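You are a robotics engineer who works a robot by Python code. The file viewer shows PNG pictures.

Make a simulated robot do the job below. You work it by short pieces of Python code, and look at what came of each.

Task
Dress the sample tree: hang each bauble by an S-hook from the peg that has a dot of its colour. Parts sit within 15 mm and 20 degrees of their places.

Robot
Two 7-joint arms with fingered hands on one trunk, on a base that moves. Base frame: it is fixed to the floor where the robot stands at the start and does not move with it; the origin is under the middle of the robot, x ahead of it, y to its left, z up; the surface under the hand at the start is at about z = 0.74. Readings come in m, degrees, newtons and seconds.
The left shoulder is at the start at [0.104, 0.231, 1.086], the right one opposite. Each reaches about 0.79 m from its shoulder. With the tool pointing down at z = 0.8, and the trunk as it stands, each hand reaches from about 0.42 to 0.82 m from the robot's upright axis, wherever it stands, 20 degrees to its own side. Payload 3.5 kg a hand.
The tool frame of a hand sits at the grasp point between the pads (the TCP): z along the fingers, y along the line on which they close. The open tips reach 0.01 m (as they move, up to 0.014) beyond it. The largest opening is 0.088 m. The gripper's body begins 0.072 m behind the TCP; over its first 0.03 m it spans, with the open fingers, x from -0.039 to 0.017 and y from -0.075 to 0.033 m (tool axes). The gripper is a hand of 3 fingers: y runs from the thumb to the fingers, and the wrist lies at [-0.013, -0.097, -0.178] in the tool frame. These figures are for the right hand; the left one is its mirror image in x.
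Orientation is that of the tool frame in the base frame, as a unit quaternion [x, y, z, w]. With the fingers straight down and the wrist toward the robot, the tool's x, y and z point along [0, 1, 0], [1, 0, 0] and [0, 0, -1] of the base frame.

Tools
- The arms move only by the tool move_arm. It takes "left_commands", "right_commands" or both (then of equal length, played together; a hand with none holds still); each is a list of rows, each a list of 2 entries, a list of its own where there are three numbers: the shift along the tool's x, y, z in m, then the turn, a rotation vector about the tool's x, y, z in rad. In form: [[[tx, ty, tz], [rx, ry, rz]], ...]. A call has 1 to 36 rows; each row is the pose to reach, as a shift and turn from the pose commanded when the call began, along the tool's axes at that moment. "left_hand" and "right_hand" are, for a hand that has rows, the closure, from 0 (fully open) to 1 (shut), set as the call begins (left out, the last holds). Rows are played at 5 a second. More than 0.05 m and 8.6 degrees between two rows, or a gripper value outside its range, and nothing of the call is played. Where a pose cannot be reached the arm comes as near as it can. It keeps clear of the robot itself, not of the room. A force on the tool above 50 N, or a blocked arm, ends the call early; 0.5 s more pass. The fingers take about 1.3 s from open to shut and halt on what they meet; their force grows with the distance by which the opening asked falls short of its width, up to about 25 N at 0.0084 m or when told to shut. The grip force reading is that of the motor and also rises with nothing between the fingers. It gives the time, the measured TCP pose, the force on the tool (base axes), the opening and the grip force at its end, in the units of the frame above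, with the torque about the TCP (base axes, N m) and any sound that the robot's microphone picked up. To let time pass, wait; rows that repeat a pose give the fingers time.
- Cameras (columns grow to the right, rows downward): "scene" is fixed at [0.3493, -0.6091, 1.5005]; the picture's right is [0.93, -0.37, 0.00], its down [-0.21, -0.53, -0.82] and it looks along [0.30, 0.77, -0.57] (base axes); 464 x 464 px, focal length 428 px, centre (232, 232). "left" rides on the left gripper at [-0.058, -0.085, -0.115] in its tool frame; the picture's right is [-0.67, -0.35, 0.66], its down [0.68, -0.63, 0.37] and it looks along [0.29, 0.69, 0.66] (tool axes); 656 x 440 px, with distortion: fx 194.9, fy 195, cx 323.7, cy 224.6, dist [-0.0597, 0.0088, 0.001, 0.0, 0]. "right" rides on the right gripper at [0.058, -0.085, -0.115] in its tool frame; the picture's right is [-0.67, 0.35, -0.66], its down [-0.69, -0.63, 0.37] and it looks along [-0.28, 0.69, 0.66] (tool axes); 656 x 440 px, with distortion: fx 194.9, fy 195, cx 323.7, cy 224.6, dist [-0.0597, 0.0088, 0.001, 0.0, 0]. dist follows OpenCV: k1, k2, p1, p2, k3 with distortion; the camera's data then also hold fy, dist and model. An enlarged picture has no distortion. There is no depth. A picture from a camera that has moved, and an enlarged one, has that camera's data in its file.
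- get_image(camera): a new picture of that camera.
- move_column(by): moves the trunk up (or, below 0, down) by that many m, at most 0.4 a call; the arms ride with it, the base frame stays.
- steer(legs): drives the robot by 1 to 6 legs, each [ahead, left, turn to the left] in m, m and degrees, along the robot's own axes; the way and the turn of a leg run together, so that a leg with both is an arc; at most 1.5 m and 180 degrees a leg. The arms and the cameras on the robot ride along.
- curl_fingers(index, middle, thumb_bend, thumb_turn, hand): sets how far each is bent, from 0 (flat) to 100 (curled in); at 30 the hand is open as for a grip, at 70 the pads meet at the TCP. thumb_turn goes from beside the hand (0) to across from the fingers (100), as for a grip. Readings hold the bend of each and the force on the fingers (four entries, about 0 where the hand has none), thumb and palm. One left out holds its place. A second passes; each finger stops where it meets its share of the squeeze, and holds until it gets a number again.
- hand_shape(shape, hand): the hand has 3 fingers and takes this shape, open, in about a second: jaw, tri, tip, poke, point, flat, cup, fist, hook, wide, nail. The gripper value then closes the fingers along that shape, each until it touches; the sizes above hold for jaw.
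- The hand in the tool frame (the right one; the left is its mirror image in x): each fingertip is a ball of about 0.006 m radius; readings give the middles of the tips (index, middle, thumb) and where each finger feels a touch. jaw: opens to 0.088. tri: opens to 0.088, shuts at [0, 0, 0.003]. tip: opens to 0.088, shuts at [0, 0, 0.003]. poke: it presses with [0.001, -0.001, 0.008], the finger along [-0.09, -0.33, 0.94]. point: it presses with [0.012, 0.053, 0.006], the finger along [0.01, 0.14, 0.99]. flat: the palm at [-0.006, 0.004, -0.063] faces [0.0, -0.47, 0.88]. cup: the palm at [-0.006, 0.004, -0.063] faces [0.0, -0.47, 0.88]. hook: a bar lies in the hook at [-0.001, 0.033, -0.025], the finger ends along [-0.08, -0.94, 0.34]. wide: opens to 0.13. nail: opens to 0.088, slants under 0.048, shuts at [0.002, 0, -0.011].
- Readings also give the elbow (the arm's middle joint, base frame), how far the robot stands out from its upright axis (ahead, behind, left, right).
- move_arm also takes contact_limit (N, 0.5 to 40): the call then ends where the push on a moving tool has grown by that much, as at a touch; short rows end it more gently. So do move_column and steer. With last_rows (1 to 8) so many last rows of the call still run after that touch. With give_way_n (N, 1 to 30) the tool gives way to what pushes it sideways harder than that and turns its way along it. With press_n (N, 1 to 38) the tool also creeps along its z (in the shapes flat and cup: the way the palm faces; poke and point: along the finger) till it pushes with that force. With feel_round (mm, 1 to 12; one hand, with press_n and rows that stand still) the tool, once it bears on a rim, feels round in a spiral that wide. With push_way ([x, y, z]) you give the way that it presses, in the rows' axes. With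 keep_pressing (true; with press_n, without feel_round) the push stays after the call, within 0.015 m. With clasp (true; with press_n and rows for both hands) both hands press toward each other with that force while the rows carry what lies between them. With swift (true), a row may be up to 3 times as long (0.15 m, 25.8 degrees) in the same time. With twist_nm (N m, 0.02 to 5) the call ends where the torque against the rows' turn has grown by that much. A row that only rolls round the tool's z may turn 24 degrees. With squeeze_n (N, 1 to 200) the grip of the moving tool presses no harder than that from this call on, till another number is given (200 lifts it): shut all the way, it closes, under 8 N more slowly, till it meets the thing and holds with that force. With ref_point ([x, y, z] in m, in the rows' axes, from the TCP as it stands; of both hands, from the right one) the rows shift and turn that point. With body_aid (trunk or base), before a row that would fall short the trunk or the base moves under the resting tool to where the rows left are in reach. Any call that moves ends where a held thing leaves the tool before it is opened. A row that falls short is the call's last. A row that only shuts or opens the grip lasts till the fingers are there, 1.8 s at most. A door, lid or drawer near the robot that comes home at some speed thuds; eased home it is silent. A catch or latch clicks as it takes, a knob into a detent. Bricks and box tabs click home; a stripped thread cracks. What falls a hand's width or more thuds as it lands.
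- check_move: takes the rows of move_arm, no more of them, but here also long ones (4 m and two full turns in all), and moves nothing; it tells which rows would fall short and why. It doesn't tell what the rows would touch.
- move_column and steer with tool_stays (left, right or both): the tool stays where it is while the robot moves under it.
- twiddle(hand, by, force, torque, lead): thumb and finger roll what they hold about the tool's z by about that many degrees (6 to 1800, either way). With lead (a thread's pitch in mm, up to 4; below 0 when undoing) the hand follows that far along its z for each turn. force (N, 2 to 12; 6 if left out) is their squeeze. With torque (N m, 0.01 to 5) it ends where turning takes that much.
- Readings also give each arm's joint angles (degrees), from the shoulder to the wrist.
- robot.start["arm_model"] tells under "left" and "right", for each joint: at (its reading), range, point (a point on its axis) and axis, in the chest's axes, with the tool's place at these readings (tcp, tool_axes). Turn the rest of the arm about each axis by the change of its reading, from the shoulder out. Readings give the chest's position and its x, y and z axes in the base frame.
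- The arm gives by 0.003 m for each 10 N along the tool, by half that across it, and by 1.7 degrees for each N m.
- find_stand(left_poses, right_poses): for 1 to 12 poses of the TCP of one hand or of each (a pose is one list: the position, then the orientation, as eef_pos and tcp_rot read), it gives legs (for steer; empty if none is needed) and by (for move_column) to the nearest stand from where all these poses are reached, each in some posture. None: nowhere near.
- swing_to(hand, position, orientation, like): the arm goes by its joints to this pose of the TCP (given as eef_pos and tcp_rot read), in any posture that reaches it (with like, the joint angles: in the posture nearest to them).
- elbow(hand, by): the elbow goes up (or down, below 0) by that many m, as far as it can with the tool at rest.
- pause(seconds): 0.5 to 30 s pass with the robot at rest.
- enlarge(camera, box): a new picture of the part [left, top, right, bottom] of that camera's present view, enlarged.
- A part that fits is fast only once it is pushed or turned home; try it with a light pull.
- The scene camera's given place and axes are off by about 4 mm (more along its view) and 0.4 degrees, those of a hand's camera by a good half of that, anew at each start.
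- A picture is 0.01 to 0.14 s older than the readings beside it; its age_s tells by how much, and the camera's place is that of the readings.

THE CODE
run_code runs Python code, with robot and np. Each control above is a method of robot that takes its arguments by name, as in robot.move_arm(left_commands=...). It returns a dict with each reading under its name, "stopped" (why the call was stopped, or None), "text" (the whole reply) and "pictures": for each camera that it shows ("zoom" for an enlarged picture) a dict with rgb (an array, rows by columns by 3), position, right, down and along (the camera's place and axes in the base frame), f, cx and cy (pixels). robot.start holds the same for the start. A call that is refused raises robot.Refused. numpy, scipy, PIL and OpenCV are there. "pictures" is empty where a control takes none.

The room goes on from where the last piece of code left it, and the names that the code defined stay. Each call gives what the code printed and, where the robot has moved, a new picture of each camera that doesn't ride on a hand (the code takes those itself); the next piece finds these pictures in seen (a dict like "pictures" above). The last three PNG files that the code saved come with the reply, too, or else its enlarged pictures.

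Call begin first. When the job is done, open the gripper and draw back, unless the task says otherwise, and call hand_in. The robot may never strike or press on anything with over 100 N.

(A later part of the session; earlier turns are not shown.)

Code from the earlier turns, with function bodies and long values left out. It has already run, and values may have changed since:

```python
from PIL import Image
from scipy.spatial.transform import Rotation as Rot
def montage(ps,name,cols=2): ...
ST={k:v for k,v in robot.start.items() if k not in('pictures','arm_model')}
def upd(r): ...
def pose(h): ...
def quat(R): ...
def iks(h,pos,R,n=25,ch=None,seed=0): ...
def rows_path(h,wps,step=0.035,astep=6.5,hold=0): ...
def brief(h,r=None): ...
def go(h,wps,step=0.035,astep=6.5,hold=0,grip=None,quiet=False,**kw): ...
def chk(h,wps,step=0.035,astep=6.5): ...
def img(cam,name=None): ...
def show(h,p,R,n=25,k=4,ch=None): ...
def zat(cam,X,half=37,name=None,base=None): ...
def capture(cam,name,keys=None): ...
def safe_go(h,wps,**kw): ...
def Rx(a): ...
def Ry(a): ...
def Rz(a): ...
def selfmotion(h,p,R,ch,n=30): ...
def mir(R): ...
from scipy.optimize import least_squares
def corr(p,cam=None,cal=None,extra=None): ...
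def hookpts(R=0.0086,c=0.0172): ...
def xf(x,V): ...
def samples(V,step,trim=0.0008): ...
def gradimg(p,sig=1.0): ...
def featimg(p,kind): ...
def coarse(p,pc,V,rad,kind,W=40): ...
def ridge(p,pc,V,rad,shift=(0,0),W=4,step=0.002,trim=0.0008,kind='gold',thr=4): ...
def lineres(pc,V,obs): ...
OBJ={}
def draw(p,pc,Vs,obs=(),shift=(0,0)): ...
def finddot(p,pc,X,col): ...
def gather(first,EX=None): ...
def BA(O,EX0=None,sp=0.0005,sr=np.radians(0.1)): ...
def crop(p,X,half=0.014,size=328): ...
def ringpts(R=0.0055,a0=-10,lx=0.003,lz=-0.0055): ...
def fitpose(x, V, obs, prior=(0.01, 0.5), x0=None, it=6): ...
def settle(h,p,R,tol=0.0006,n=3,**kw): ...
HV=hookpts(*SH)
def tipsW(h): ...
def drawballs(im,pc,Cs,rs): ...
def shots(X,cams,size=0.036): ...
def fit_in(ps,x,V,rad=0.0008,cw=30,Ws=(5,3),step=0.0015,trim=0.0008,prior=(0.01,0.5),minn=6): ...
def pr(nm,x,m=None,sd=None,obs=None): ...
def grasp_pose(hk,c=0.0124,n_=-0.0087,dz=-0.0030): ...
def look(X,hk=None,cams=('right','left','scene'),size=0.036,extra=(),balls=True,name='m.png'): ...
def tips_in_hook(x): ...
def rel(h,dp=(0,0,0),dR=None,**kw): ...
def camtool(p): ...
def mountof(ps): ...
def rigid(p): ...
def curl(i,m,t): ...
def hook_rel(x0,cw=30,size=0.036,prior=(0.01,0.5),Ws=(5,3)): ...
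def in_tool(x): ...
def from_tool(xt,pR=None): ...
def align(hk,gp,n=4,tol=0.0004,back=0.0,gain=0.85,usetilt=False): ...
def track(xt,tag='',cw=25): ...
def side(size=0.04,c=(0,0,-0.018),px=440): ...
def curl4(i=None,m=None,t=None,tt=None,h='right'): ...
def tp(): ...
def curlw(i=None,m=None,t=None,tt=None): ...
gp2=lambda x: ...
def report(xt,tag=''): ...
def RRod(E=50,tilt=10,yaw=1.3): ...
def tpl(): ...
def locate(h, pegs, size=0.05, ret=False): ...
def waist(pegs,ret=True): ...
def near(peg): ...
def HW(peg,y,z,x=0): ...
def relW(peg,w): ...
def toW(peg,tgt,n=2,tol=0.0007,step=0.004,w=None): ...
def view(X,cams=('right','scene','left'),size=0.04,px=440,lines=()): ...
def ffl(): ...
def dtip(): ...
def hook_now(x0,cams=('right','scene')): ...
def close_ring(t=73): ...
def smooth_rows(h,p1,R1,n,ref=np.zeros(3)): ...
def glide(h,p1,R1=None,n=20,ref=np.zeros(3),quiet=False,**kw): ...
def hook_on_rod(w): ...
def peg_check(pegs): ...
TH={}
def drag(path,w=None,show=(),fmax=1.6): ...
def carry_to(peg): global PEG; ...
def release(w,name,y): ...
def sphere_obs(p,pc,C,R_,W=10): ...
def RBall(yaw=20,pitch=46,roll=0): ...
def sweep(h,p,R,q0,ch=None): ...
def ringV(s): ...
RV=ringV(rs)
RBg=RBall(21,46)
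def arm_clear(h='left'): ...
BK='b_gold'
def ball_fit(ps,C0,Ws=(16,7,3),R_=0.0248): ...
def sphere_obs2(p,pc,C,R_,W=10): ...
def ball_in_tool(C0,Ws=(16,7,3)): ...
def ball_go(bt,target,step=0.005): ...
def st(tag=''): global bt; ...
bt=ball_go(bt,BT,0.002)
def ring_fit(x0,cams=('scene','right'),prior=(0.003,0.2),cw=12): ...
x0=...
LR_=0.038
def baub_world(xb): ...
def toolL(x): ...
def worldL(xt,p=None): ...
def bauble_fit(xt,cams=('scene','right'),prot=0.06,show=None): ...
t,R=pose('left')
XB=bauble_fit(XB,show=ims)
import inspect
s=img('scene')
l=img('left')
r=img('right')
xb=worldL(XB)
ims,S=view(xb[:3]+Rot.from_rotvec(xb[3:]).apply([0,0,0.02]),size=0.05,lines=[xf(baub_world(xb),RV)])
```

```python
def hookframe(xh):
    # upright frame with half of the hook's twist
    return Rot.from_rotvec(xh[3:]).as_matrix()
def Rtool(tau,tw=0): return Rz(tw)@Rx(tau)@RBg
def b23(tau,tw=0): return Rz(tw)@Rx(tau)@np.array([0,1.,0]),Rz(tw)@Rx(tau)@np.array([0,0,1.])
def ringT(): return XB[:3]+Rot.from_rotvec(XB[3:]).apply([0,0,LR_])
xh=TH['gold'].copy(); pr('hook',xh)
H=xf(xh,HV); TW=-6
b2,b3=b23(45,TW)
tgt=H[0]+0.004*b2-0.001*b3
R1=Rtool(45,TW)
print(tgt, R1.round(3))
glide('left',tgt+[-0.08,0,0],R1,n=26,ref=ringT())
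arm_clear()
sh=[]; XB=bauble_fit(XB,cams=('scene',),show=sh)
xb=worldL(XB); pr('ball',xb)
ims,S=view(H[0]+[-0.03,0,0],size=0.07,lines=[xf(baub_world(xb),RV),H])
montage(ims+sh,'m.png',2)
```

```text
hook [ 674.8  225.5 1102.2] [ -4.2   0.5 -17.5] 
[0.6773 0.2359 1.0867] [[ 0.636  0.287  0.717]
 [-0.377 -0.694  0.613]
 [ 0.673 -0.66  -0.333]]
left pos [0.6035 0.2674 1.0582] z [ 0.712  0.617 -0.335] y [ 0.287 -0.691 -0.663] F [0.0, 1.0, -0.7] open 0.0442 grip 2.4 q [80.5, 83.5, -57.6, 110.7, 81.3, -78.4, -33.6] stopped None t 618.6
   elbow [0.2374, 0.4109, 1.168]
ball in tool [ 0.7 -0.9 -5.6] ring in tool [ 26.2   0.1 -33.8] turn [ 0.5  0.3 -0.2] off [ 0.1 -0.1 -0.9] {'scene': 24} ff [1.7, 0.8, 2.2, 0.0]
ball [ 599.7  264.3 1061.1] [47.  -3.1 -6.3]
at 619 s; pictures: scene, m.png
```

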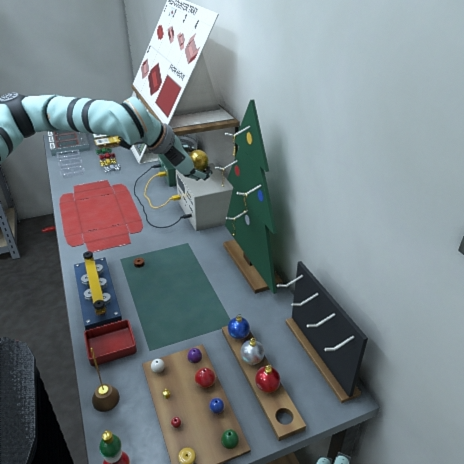

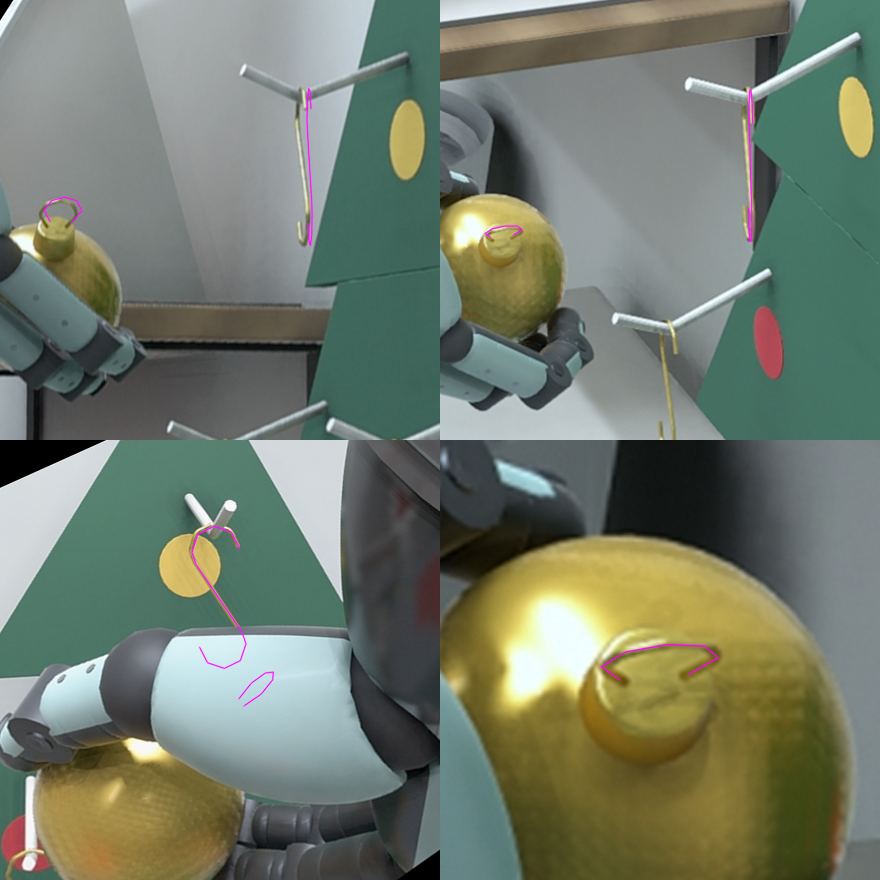

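```python
t,R=pose('right'); print(t,R.round(2)); print('cam',S['right']['position'],ST['right_elbow'],ST['right_joint angles'])
print('wrist',t+R@[-0.013,-0.097,-0.178])
for p in ([0.58,-0.25,1.02],[0.62,-0.25,1.03],[0.64,-0.22,1.03],[0.66,-0.25,1.03]):
    r=robot.check_move(right_commands=smooth_rows('right',np.array(p),R,16,np.zeros(3))); print(p,r['text'][:200])
print({k:(v*1e3).round(0) for k,v in OBJ.items() if k.startswith('rp')})
```

```text
[ 0.53   -0.4297  0.9817] [[-0.71  0.54  0.45]
 [ 0.7   0.55  0.45]
 [-0.    0.64 -0.77]]
cam [ 0.3901 -0.4873  1.0162] [0.1432, -0.61, 1.1817] [62.2, 102.4, -74.4, 102.9, 18.3, 35.9, 51.9]
wrist [ 0.4063 -0.5721  1.0572]
[0.58, -0.25, 1.02] every row is in reach
right fingertips at the last pose, as now bent (base frame): [[0.584, -0.239, 1.024], [0.594, -0.25, 1.023], [0.575, -0.255, 1.011]]
[0.62, -0.25, 1.03] every row is in reach
right fingertips at the last pose, as now bent (base frame): [[0.624, -0.239, 1.034], [0.634, -0.25, 1.033], [0.615, -0.255, 1.021]]
[0.64, -0.22, 1.03] every row is in reach
right fingertips at the last pose, as now bent (base frame): [[0.644, -0.209, 1.034], [0.654, -0.221, 1.033], [0.635, -0.225, 1.021]]
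[0.66, -0.25, 1.03] every row is in reach
right fingertips at the last pose, as now bent (base frame): [[0.664, -0.239, 1.034], [0.674, -0.251, 1.033], [0.655, -0.255, 1.021]]
{'rp0': array([[733., -22., 900.],
       [695., -23., 885.],
       [676., -23., 893.]]), 'rp1': array([[734., -82., 900.],
       [696., -83., 885.],
       [677., -83., 893.]]), 'rp2': array([[ 735., -142.,  901.],
       [ 697., -143.,  885.],
       [ 678., -143.,  893.]]), 'rp3': array([[ 737., -202.,  901.],
       [ 699., -203.,  885.],
       [ 680., -203.,  893.]])}
at 619 s; pictures: scene
```

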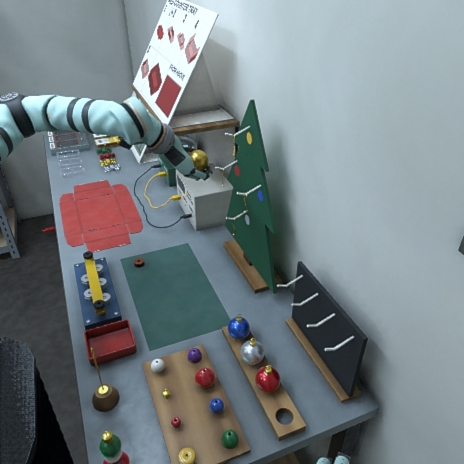

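```python
RP0=(t.copy(),R.copy())
RV_=Rz(20)@R
glide('right',np.array([0.65,-0.20,1.04]),RV_,n=20)
print(arm_clear('right'),arm_clear('left'))
xb=worldL(XB)
ims,S=view(H[0]+[-0.03,0,0],size=0.07,lines=[xf(baub_world(xb),RV),H])
print(S['right']['position'])
montage(ims+[img('right')['rgb'][:,100:540]],'m.png',2)
locate('left',near('tp_gold'),ret=True);locate('right',['tp_gold','tp_blue','tp_red'],ret=True)
```

```text
right pos [ 0.6516 -0.2007  1.0399] z [ 0.268  0.577 -0.771] y [0.323 0.7   0.636] F [-0.3, 0.7, -0.4] open 0.0072 grip 0.1 q [93.8, 63.7, -85.8, 77.1, -8.2, 37.6, 82.0] stopped None t 623.5
   elbow [0.325, -0.5018, 1.1619]
{'stick': np.float64(0.402), 'toy': np.float64(0.312)} {'stick': np.float64(0.371), 'toy': np.float64(0.486)}
[ 0.54   -0.3027  1.0748]
  locate [ 0.2  0.7 -0.7] res 0.45 [('tp_gold', 24)]
  locate [-0.2  0.1 -0.1] res 0.25 [('tp_gold', 21), ('tp_blue', 24), ('tp_red', 24)]
at 624 s; pictures: scene, m.png
```

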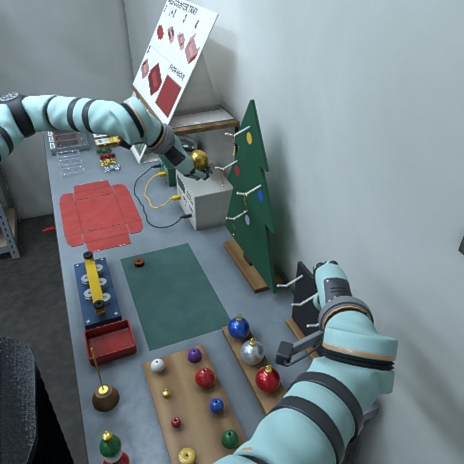

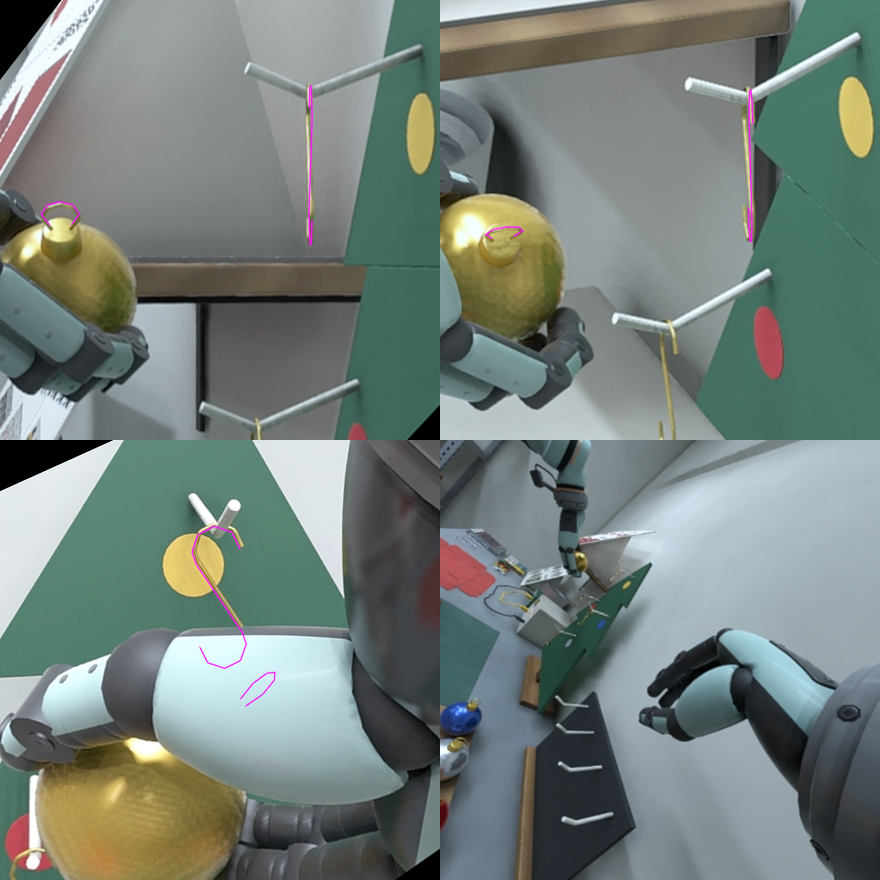

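```python
def joint(name,xh,fit_hook=True,show=True,size=0.03,ringW=(5,3),cams=('scene','right','left'),hookW=(6,4,3),extra=False):
    """world pose of the held bauble and of the hook; updates XB"""
    global XB
    peg='tp_'+name; x0=worldL(XB); xr=baub_world(x0)
    P={}; PB={}
    mid=0.5*(xr[:3]+xh[:3])
    for c in cams:
        z=shots(mid if c!='left' else xh[:3],[c],0.045)
        if c in z: P[c]=z[c] if c=='scene' else rigid(z[c])
        z=shots(x0[:3],[c],0.04)
        if c in z: PB[c]=z[c] if c=='scene' else rigid(z[c])
    v=np.zeros(18)
    def unb(v): return np.r_[x0[:3]+v[:3],(Rot.from_rotvec(v[3:6])*Rot.from_rotvec(x0[3:])).as_rotvec()]
    def unh(v): return np.r_[xh[:3]+v[6:9],(Rot.from_rotvec(v[9:12])*Rot.from_rotvec(xh[3:])).as_rotvec()]
    def off(v,c): return {'left':v[12:15],'right':v[15:18],'scene':np.zeros(3)}[c]
    def cam(p,v,c): q=corr(p); q['position']=q['position']+off(v,c); return q
    for k,(Wb,Wr,Wh,Wp) in enumerate(((8,0,hookW[0],10),(4,ringW[0],hookW[1],4),(3,ringW[1],hookW[2],3))):
        so={};ro={};ho={};po={}
        for c,p in PB.items():
            pc=cam(p,v,c); ob=sphere_obs2(p,pc,unb(v)[:3],0.0248,Wb)
            if len(ob)>8: so[c]=(np.array([o for o,d in ob])-off(v,c),np.array([d for o,d in ob]))
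        for c,p in P.items():
            pc=cam(p,v,c)
            if c!='left' and Wr:
                o=ridge(p,pc,xf(baub_world(unb(v)),RV),0.00055,W=Wr,step=0.0008,trim=0.0005)
                if len(o)>4: ro[c]=o
            if fit_hook:
                o=ridge(p,pc,xf(unh(v),HV),0.0008,W=Wh*(2 if c=='left' else 1),step=0.0015,trim=0.0008)
                if len(o)>5: ho[c]=o
            if c!='scene':
                o=ridge(p,pc,OBJ[peg],0.002,W=Wp,step=0.002,trim=0.003,kind='white')
                if len(o)>3: po[c]=o
        def F(v):
            b=unb(v);h=unh(v)
            r=[(v[:3]-v[12:15])/0.0015*0.3,v[3:6]/0.05*0.3,v[6:9]/0.003*0.3,v[9:12]/0.25*0.3,v[12:15]/0.0008*0.3,v[15:18]/0.0008*0.3]
            for c,(O_,D_) in so.items(): r.append((np.linalg.norm(np.cross(b[:3]-off(v,c)-O_,D_),axis=1)-0.0248)*(2.5e3 if c=='left' else 1.5e3))
            for c,o in ro.items(): r.append(lineres(cam(P[c],v,c),xf(baub_world(b),RV),o)*0.6)
            for c,o in ho.items(): r.append(lineres(cam(P[c],v,c),xf(h,HV),o)*(0.25 if c=='left' else 0.5))
            for c,o in po.items(): r.append(lineres(cam(P[c],v,c),OBJ[peg],o)*(0.25 if c=='left' else 0.5))
            return np.concatenate(r)
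        v=least_squares(F,v,loss='cauchy',f_scale=0.6 if k else 1.5,x_scale=np.r_[[1e-3]*3,[0.03]*3,[1e-3]*3,[0.03]*3,[1e-3]*6]).x
    b=unb(v);h=unh(v); bb=b.copy(); bb[:3]-=v[12:15]; XB=toolL(bb); r=baub_world(b)
    Rr=Rot.from_rotvec(r[3:]); Hh=xf(h,HV)
    print('t',ST['clock'],'ball in tool',(XB[:3]*1e3).round(1),'ring',(ringT()*1e3).round(1),'offL',(v[12:15]*1e3).round(1),'offR',(v[15:]*1e3).round(1),'n ring',{c:len(o) for c,o in ro.items()},'hook',{c:len(o) for c,o in ho.items()},'ff',ffl())
    pr('  hook',h); pr('  ring',r); print('  hook pts in ring frame:',[ (Rr.inv().apply(Hh[i]-r[:3])*1e3).round(1).tolist() for i in range(4)])
    if show:
        ims=[];ims2=[]
        for c in P:
            p=dict(P[c]); p['position']=np.array(p['position'])+off(v,c)
            q=crop(p,0.7*r[:3]+0.3*h[:3] if c!='left' else h[:3],size if c!='left' else 0.045,440)
            ims.append(q['rgb']); ims2.append(draw(q,q,[xf(r,RV),Hh]))
        montage([np.clip(255*(im/255.)**0.8,0,255).astype(np.uint8) for im in ims+ims2],'m.png',len(ims))
    return r,h
def ring_to(r,tgt,R1=None,n=8,**kw):
    # r: measured world ring pose; move so that the ring centre comes to tgt
    t,R=pose('left'); now=t+R@ringT()
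    glide('left',now+(tgt-r[:3]),R if R1 is None else R1,n=n,ref=ringT(),quiet=True,**kw)
rel('left',[0.05,0,0],step=0.012,hold=1,quiet=True)
r_,xh=joint('gold',xh,size=0.035)
```

```text
t 625.6 ball in tool [ 0.7 -0.6 -5.3] ring [ 26.3   0.2 -33.3] offL [-0.7  0.1 -2.2] offR [-0.2 -1.2 -0.2] n ring {'scene': 25, 'right': 26} hook {'scene': 33, 'right': 35, 'left': 25} ff [1.6, 0.8, 2.3, 0.0]
  hook [ 674.4  225.6 1102.2] [ -4.1   0.1 -13.8] 
  ring [ 646.8  235.2 1086.9] [46.7 -2.7 -6.3] 
  hook pts in ring frame: [[29.6, -1.0, -2.2], [29.3, -7.3, -4.0], [28.5, -13.0, -1.0], [27.8, -14.8, 5.2]]
at 626 s; pictures: scene, m.png
```

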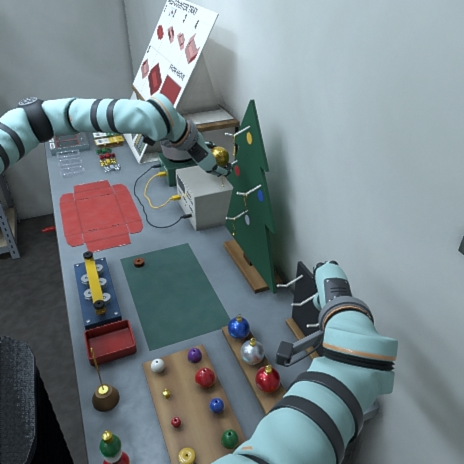

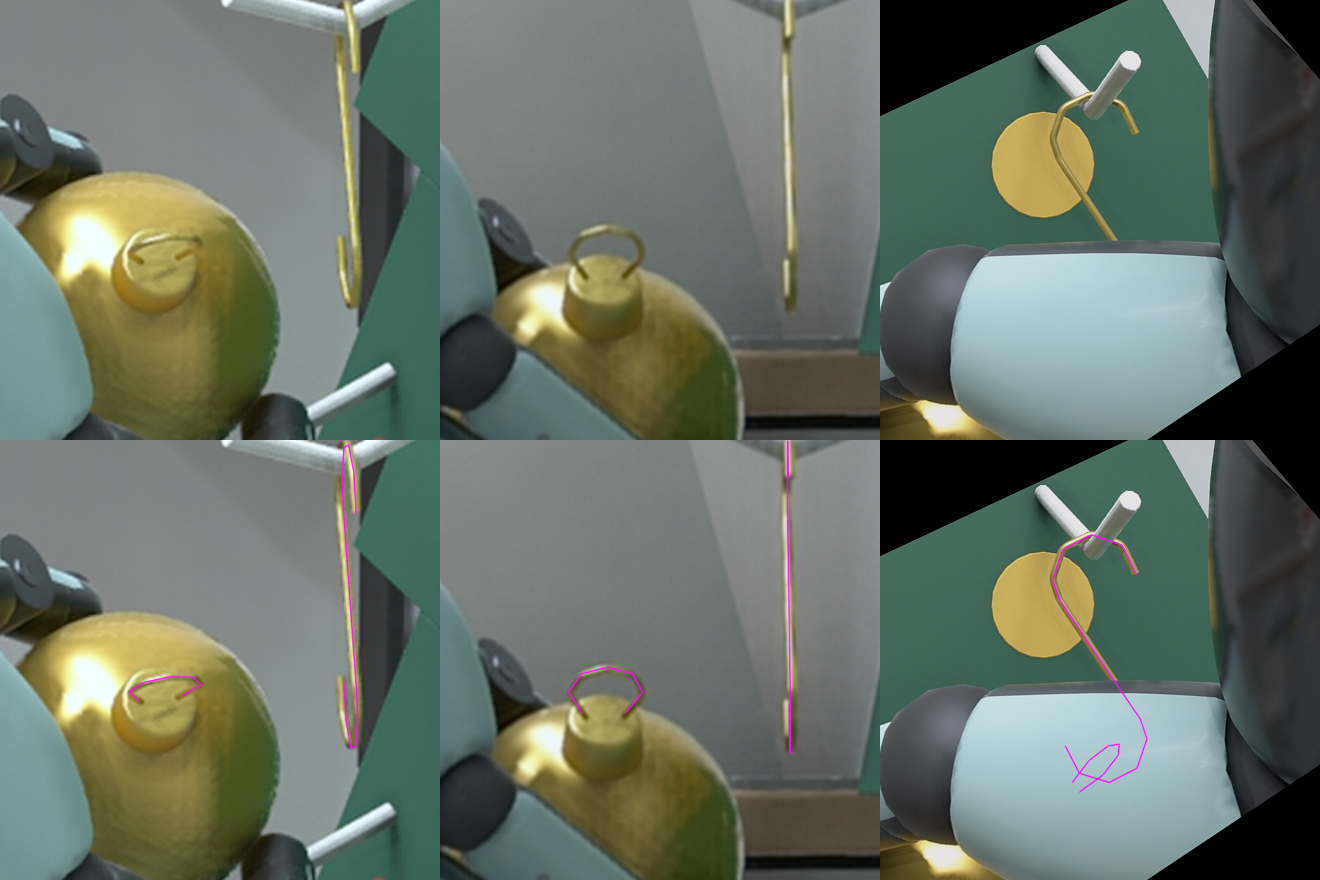

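```python
def aim(r,P,inring):
    # ring centre such that world point P has coordinates inring (mm) in the ring frame
    return P-Rot.from_rotvec(r[3:]).apply(np.array(inring)*1e-3)
H=xf(xh,HV)
tg=aim(r_,H[0],[0,-5,1.0]); print(tg)
ring_to(r_,tg+[-0.015,0,0],n=5)
r_=baub_world(worldL(XB))
ring_to(r_,tg,n=6)
r_,xh=joint('gold',xh,size=0.022); print(ST['left_contact_force'])
```

```text
[0.6767 0.2368 1.0876]
t 628.5 ball in tool [ 0.7 -0.2 -5. ] ring [ 25.8   0.4 -33.5] offL [-0.5 -0.  -0.9] offR [0.6 3.4 0.2] n ring {'scene': 24, 'right': 23} hook {'scene': 30, 'right': 35, 'left': 24} ff [1.6, 0.8, 2.3, 0.1]
  hook [ 674.3  226.  1102.5] [ -3.6   0.2 -13.6] 
  ring [ 675.   236.2 1085.4] [ 47.1  -0.2 -15.3] 
  hook pts in ring frame: [[1.8, -2.0, 1.8], [2.4, -8.2, -0.1], [2.7, -13.9, 2.9], [2.4, -15.9, 9.1]]
[0.1, -0.4, 0.1]
at 628 s; pictures: scene, m.png
```

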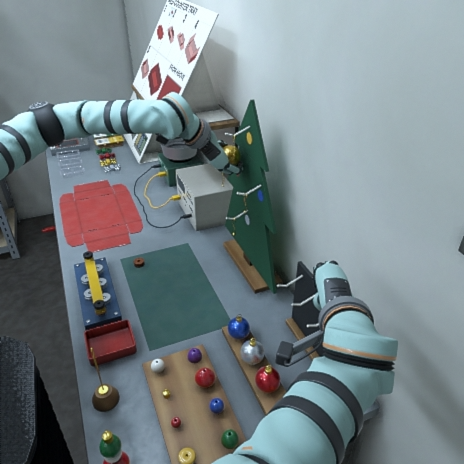

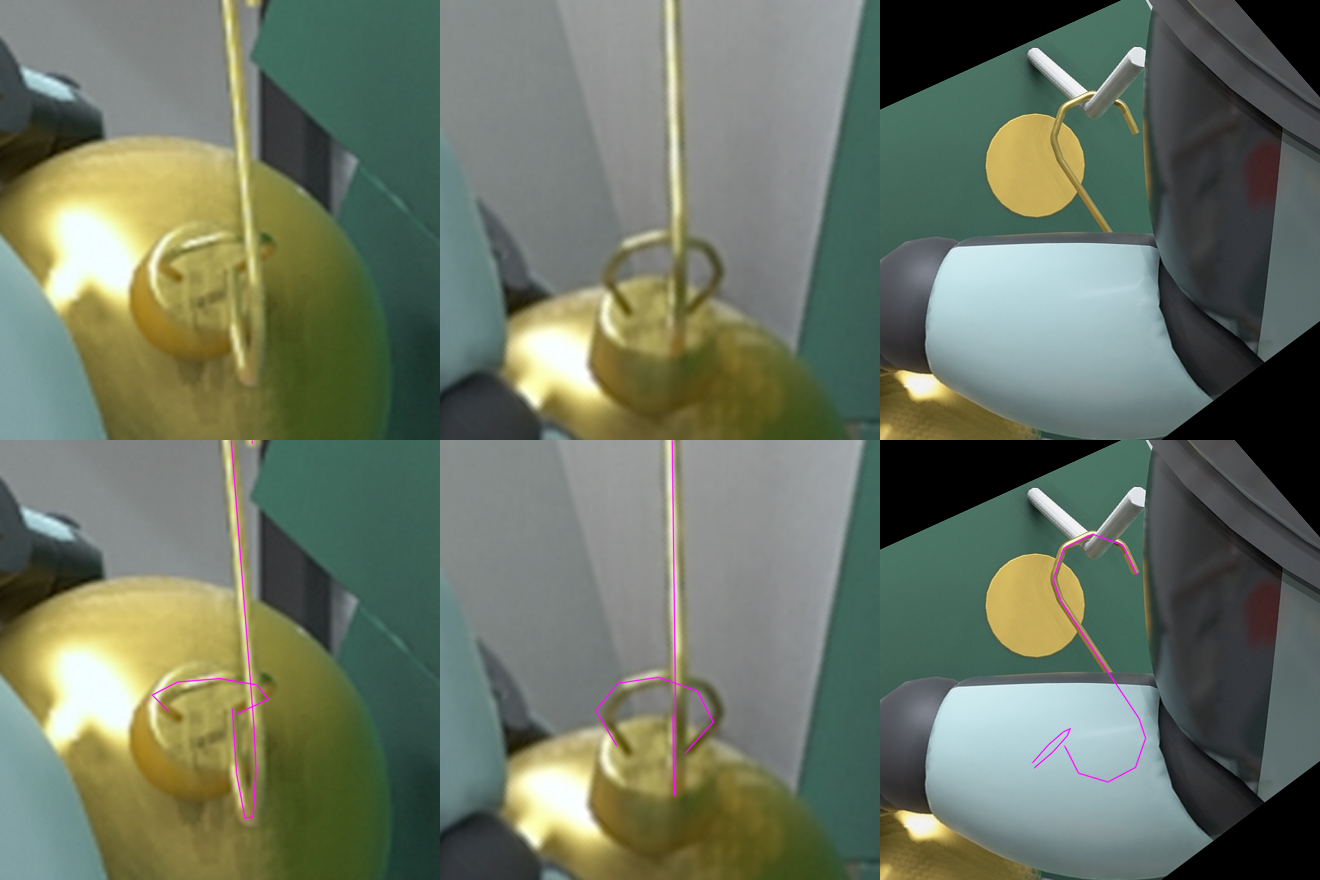

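```python
src=inspect.getsource(joint).replace("extra=False","prot=0.05").replace("v[3:6]/0.05*0.3","v[3:6]/prot*0.3").replace("v[15:18]/0.0008*0.3","v[15:18]/0.0004*0.3")
import linecache
def defsrc(src,nm):
    fn=f'<{nm}>'; linecache.cache[fn]=(len(src),None,src.splitlines(True),fn); exec(compile(src,fn,'exec'),globals())
defsrc(src,'joint2')
t,R=pose('left')
XB=np.r_[[0.0007,-0.0006,-0.0053],Rot.from_matrix(R.T@Rot.from_rotvec(np.radians([46.7,-2.7,-6.3])).as_matrix()).as_rotvec()]
print(ringT()*1e3); XB0=XB.copy()
r_,xh=joint('gold',xh,size=0.022,prot=0.003)
print('peg tip in tool',(R.T@(OBJ['tp_gold'][2]-t)*1e3).round(0))
```

```text
[ 26.3989   0.2331 -33.2798]
t 628.5 ball in tool [ 0.6 -0.6 -5.4] ring [ 26.2   0.1 -33.4] offL [-0.2 -0.5 -1.1] offR [0.8 3.9 0.3] n ring {'scene': 25, 'right': 24} hook {'scene': 30, 'right': 37, 'left': 23} ff [1.6, 0.8, 2.3, 0.1]
  hook [ 674.3  225.6 1102.3] [ -3.8   0.1 -13.5] 
  ring [ 675.7  235.8 1085.6] [46.5 -2.9 -6.3] 
  hook pts in ring frame: [[0.8, -2.7, 1.5], [0.4, -8.9, -0.4], [-0.3, -14.7, 2.6], [-1.0, -16.5, 8.8]]
peg tip in tool [ 47. -29. -69.]
at 628 s; pictures: m.png
```

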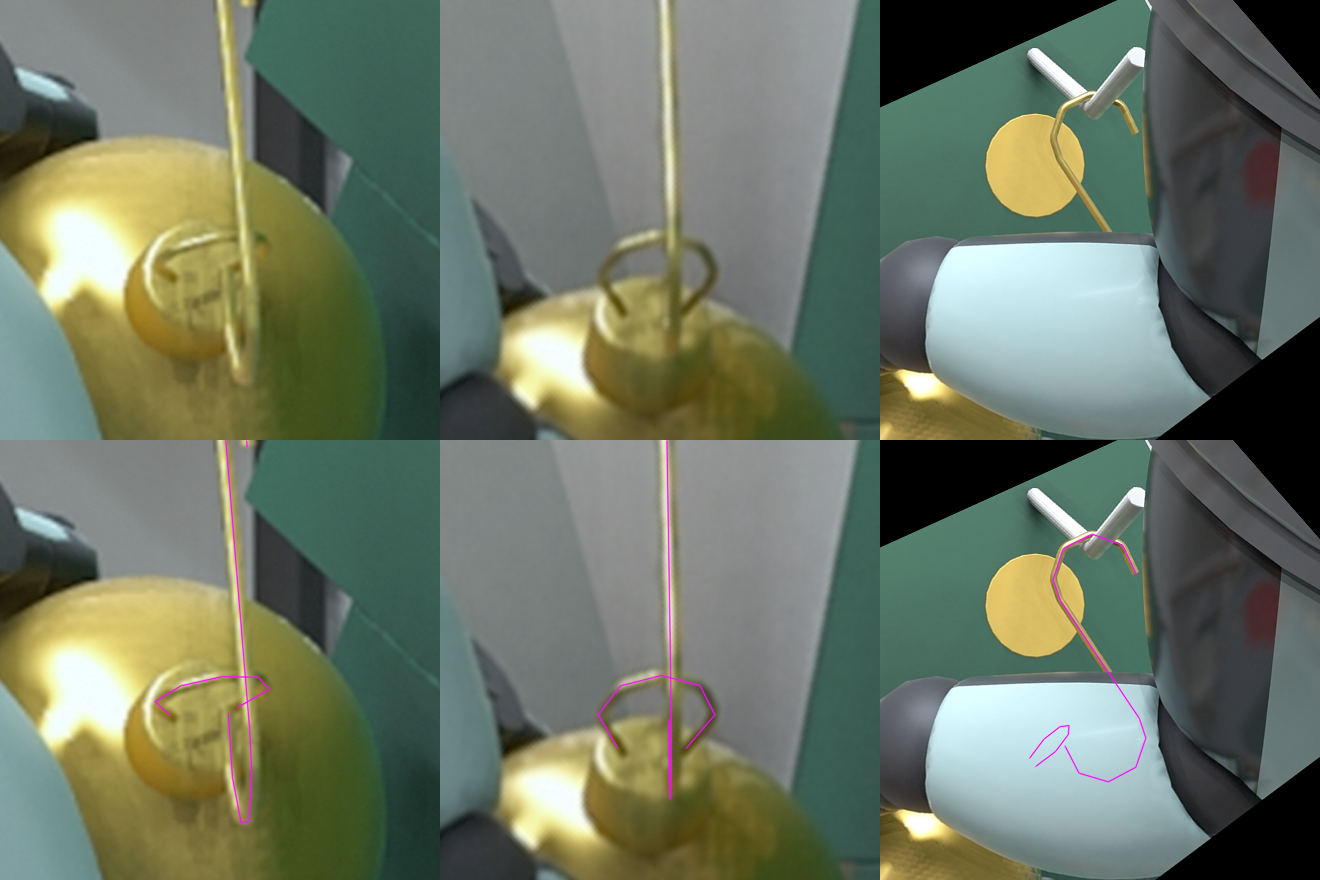

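```python
H=xf(xh,HV)
tg=aim(r_,H[1],[0,0,-1.0]); print((tg-r_[:3])*1e3)
ring_to(r_,tg,n=8)
r_,xh=joint('gold',xh,size=0.022,prot=0.003); print(ST['left_contact_force'])
```

```text
[-0.3127 -6.5839 -6.0618]
t 630.4 ball in tool [ 0.7 -0.3 -5.1] ring [ 26.2   0.5 -33.2] offL [-0.3  1.  -0.2] offR [-0.1 -0.3 -0. ] n ring {'scene': 18, 'right': 26} hook {'scene': 32, 'right': 35, 'left': 29} ff [1.7, 0.8, 2.2, 0.0]
  hook [ 674.6  225.9 1102.5] [ -3.4  -0.3 -14. ] 
  ring [ 676.6  229.8 1079. ] [47.  -3.1 -6.4] 
  hook pts in ring frame: [[-0.4, 6.6, 1.7], [-0.7, 0.4, -0.2], [-1.5, -5.3, 2.8], [-2.2, -7.2, 9.0]]
[-0.1, -0.2, 0.9]
at 630 s; pictures: scene, m.png
```

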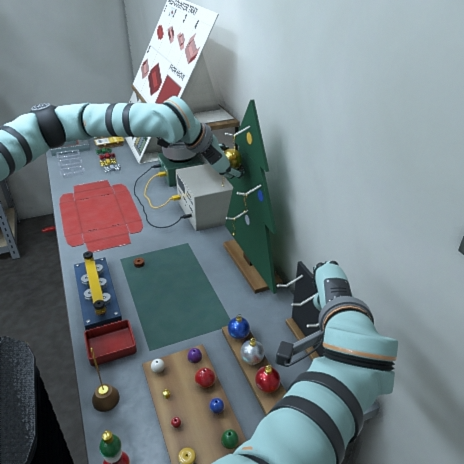

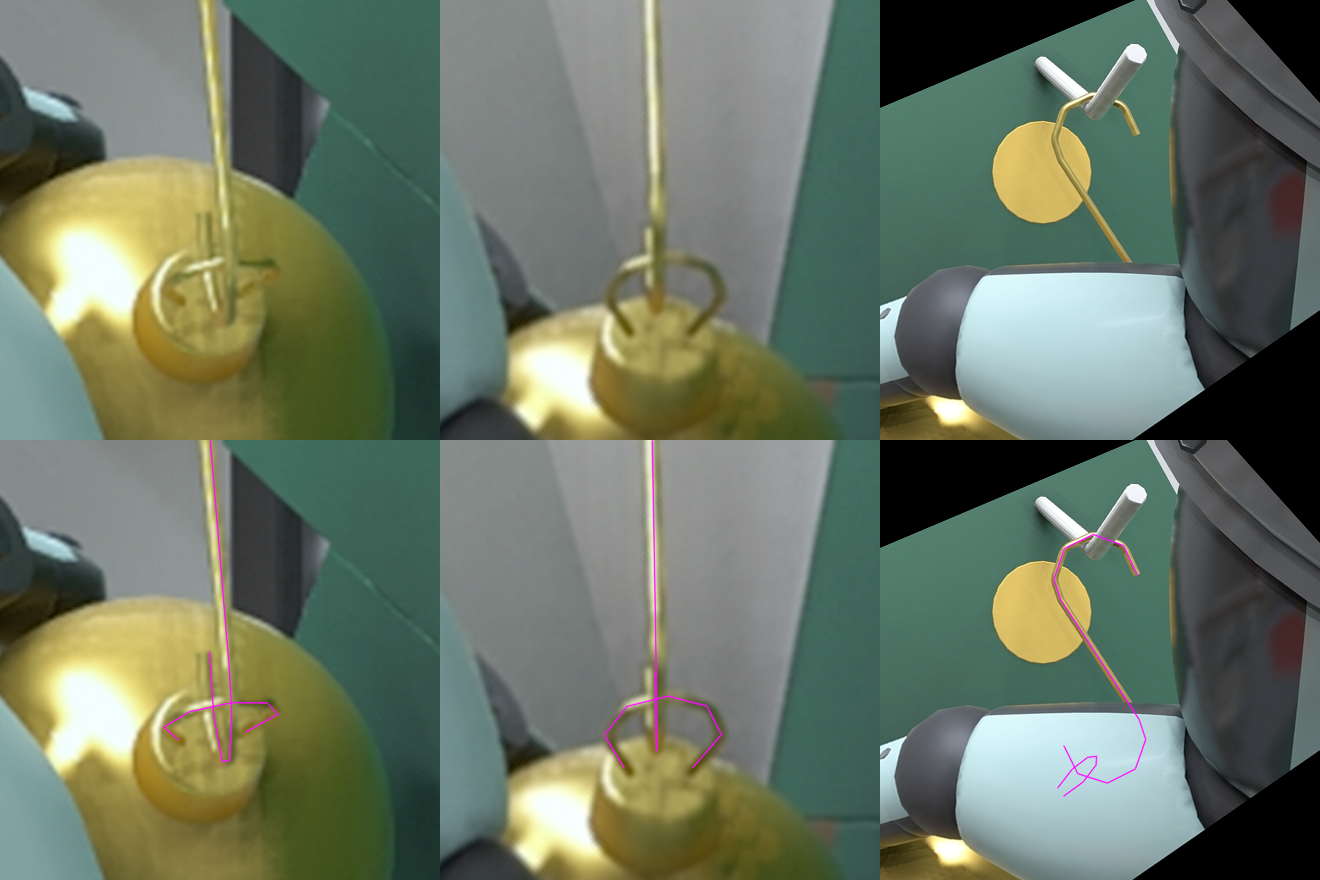

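```python
def turn_to(r,xh,tau,tw,P,inring,n=10):
    R1=Rtool(tau,tw); Rb=Rot.from_matrix(R1)*Rot.from_rotvec(XB[3:])
    tg=P-Rb.apply(np.array(inring)*1e-3); ring_to(r,tg,R1,n=n)
def tips_in_tool():
    t,R=pose('left'); return {k:(R.T@(OBJ[k][2]-t)*1e3).round(0).tolist() for k in OBJ if k.startswith('tp_')}
H=xf(xh,HV)
turn_to(r_,xh,22,TW,0.5*(H[1]+H[2]),[0,0,-0.3])
r_,xh=joint('gold',xh,size=0.022,prot=0.003); print(ST['left_contact_force'],tips_in_tool())
```

```text
t 632.9 ball in tool [ 0.7 -0.2 -5.2] ring [ 26.2   0.8 -33.3] offL [-0.3 -0.1 -1.5] offR [0.2 1.7 0. ] n ring {'scene': 27, 'right': 17} hook {'scene': 33, 'right': 33, 'left': 19} ff [1.5, 0.7, 2.3, 0.0]
  hook [ 674.6  225.7 1102.2] [ -3.2  -0.4 -15.5] 
  ring [ 673.4  226.5 1079.1] [23.7 -2.5 -6.8] 
  hook pts in ring frame: [[2.8, 8.6, 2.4], [2.4, 3.7, -1.8], [1.4, -2.8, -1.3], [0.6, -6.9, 3.6]]
[0.0, -0.5, -0.7] {'tp_gold': [52.0, -22.0, -76.0], 'tp_red': [-39.0, -44.0, 17.0], 'tp_blue': [-24.0, 79.0, -39.0], 'tp_silver': [-111.0, 54.0, 51.0]}
at 633 s; pictures: scene, m.png
```

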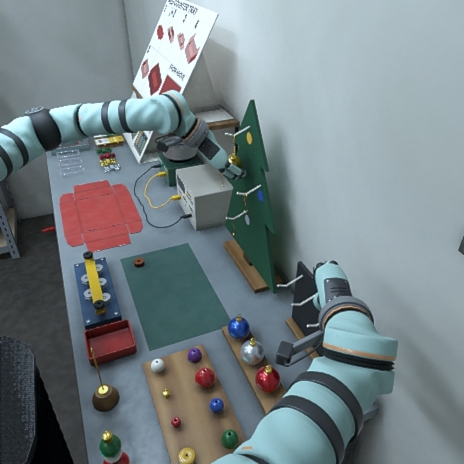

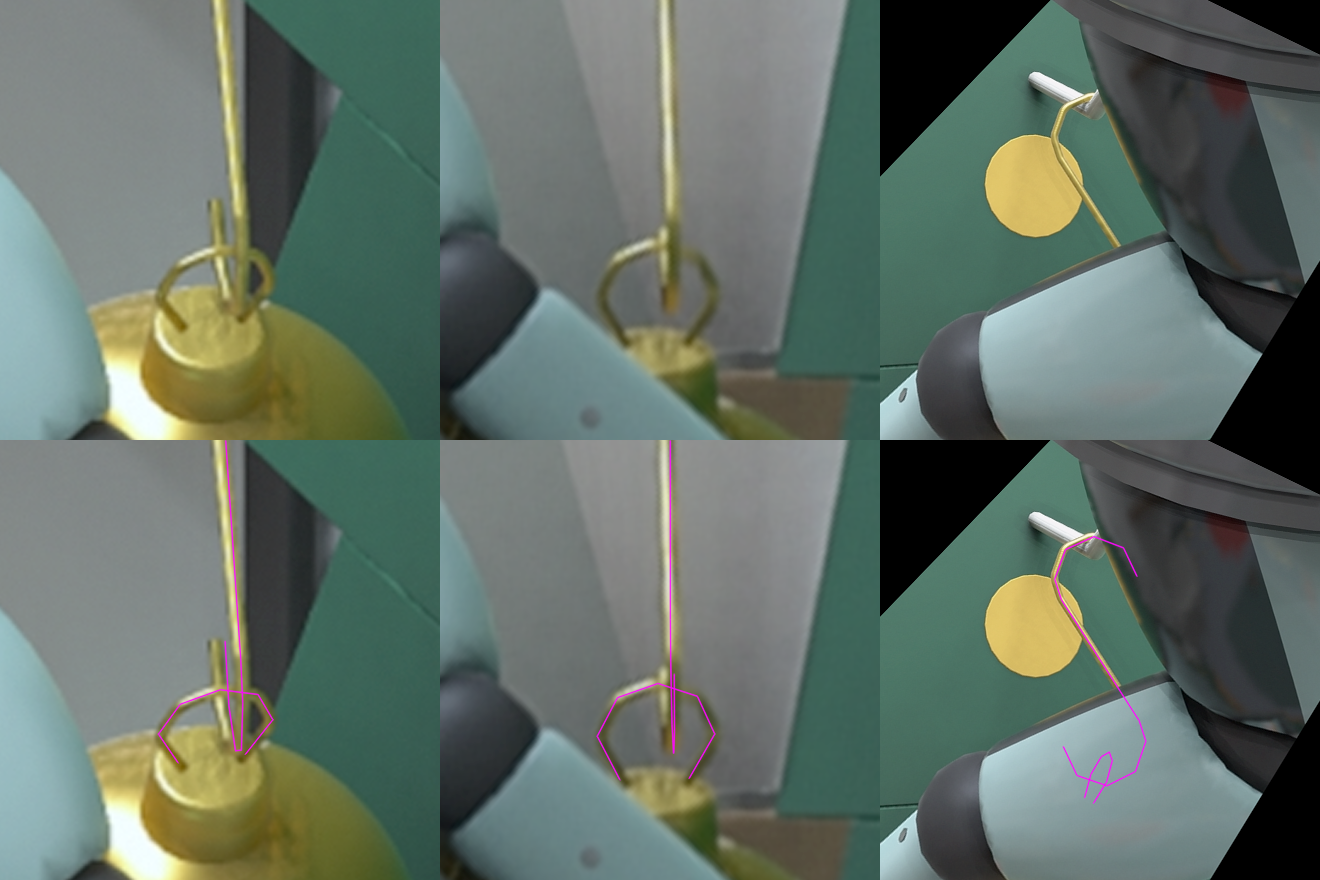

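```python
xh=np.r_[[0.6743,0.2257,1.1023],np.radians([-3.6,0.1,-13])]
H=xf(xh,HV)
turn_to(r_,xh,-1.5,-9,H[2],[0,0,1.0])
r_,xh2=joint('gold',xh,size=0.022,prot=0.003,hookW=(3,3,3)); print(ST['left_contact_force'],tips_in_tool())
```

```text
t 635.3 ball in tool [ 0.6 -0.6 -5.9] ring [ 26.    0.4 -34.1] offL [-0.9  1.3 -0.7] offR [-0.1  0.2 -0.3] n ring {'scene': 28} hook {'scene': 36, 'right': 28, 'left': 10} ff [1.5, 0.7, 2.1, 0.0]
  hook [ 674.6  227.  1102.5] [ -6.    0.7 -12.5] 
  ring [ 674.7  225.1 1076.1] [ 0.7 -1.3 -9.3] 
  hook pts in ring frame: [[0.2, 8.7, 8.4], [-0.1, 5.5, 2.8], [-0.5, -0.8, 1.0], [-0.8, -6.4, 4.2]]
[-0.8, 0.0, 0.0] {'tp_gold': [50.0, -5.0, -87.0], 'tp_red': [-17.0, -75.0, 2.0], 'tp_blue': [-38.0, 59.0, -13.0], 'tp_silver': [-101.0, -10.0, 72.0]}
at 635 s; pictures: scene, m.png
```

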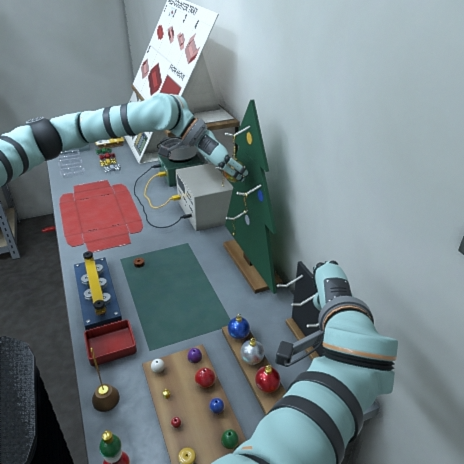

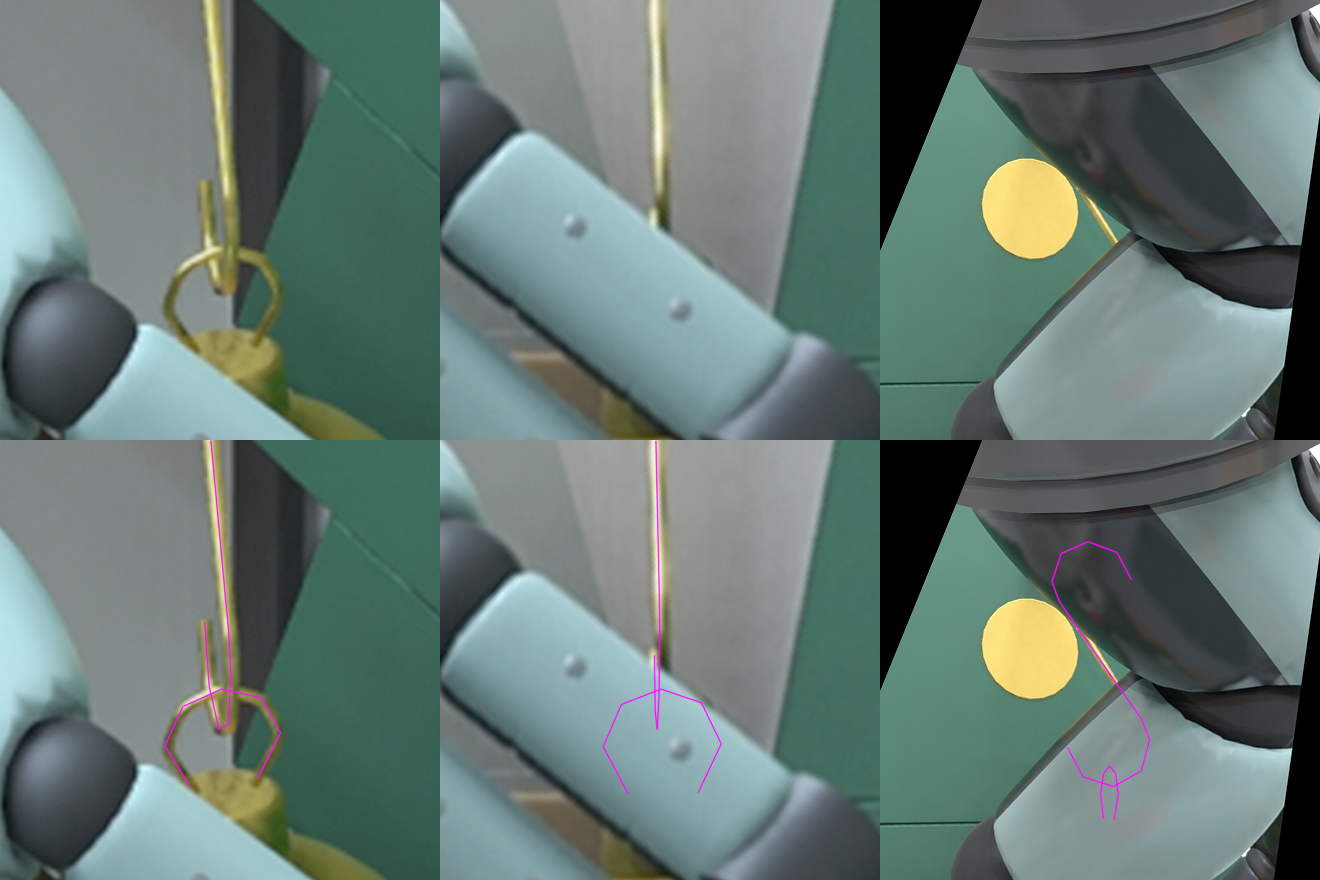

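```python
rel('left',[-0.0004,0.001,-0.0022],step=0.001,hold=2,quiet=True)
print(ffl(),ST['left_contact_force'])
def look(name,size=0.06,cams=('scene','right','left'),dz=-0.045,px=440):
    ims,S=view(OBJ['tp_'+name][1]+[0,0,dz],cams=cams,size=size,px=px); return ims
ims=look('gold',0.04,('scene',),-0.035)
for g in (0.47,0.42):
    upd(robot.move_arm(left_commands=[[[0,0,0],[0,0,0]]]*5,left_hand=g)); print(g,ST['left_opening'],ffl(),ST['left_contact_force'],ST['clock'])
    ims+=look('gold',0.04,('scene',),-0.035)
ims+=look('gold',0.07)
montage(ims,'m.png',3)
```

```text
[1.5, 0.7, 2.0, 0.0] [-0.5, 0.2, -0.2]
0.47 0.0464 [0.3, 0.0, 0.2, 0.0] [-0.6, -1.0, -0.5] 637.5
0.42 0.0515 [0.0, 0.1, 0.1, 0.0] [-0.2, 0.1, 0.1] 638.9
at 639 s; pictures: scene, m.png
```

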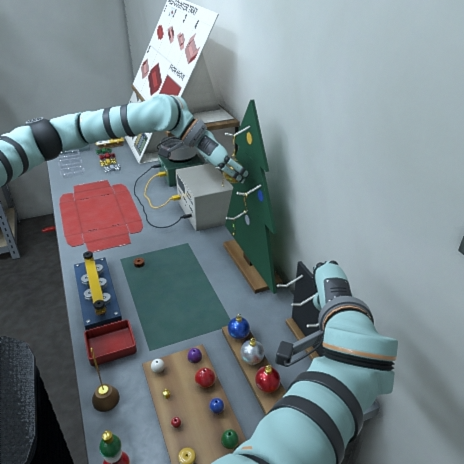

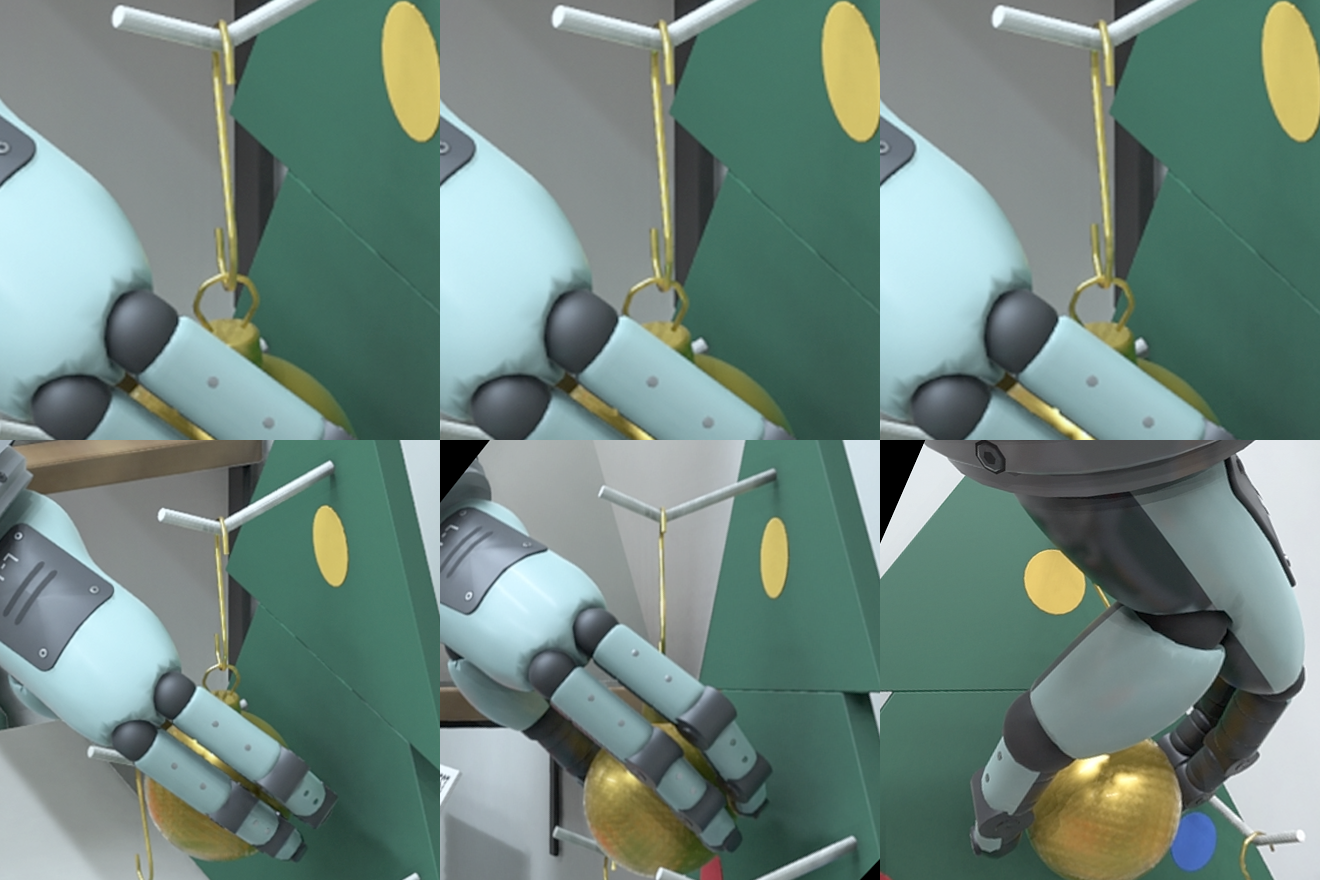

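```python
upd(robot.move_arm(left_commands=[[[0,0,0],[0,0,0]]]*6,left_hand=0.32)); 
bt=XB[:3].copy(); st('open')
t,R=pose('left')
glide('left',t-0.03*R[:,2]+R[:,1]*bt[1],R,n=12,quiet=True); print(ffl(),ST['left_contact_force'])
t,R=pose('left')
glide('left',t-0.05*R[:,2]+[-0.01,0,0],R,n=10,quiet=True); print(ffl(),ST['left_contact_force'])
ims=look('gold',0.075,dz=-0.05)
upd(robot.pause(seconds=0.5))
ims+=look('gold',0.075,dz=-0.05)
montage(ims,'m.png',3)
```

```text
open t 640.5 ball [-0.9 -1.6 -5.9] 0.04 48 ff [0.0, 0.0, 0.0, 0.2] op 0.0608 grip 0.0 bend [43.0, 43.0, 42.0] F [0.0, 0.7, -0.3]
[0.0, 0.1, 0.0, 0.0] [0.1, -0.1, 0.2]
[0.0, 0.0, 0.1, 0.0] [0.0, 0.1, -0.4]
at 646 s; pictures: scene, m.png
```

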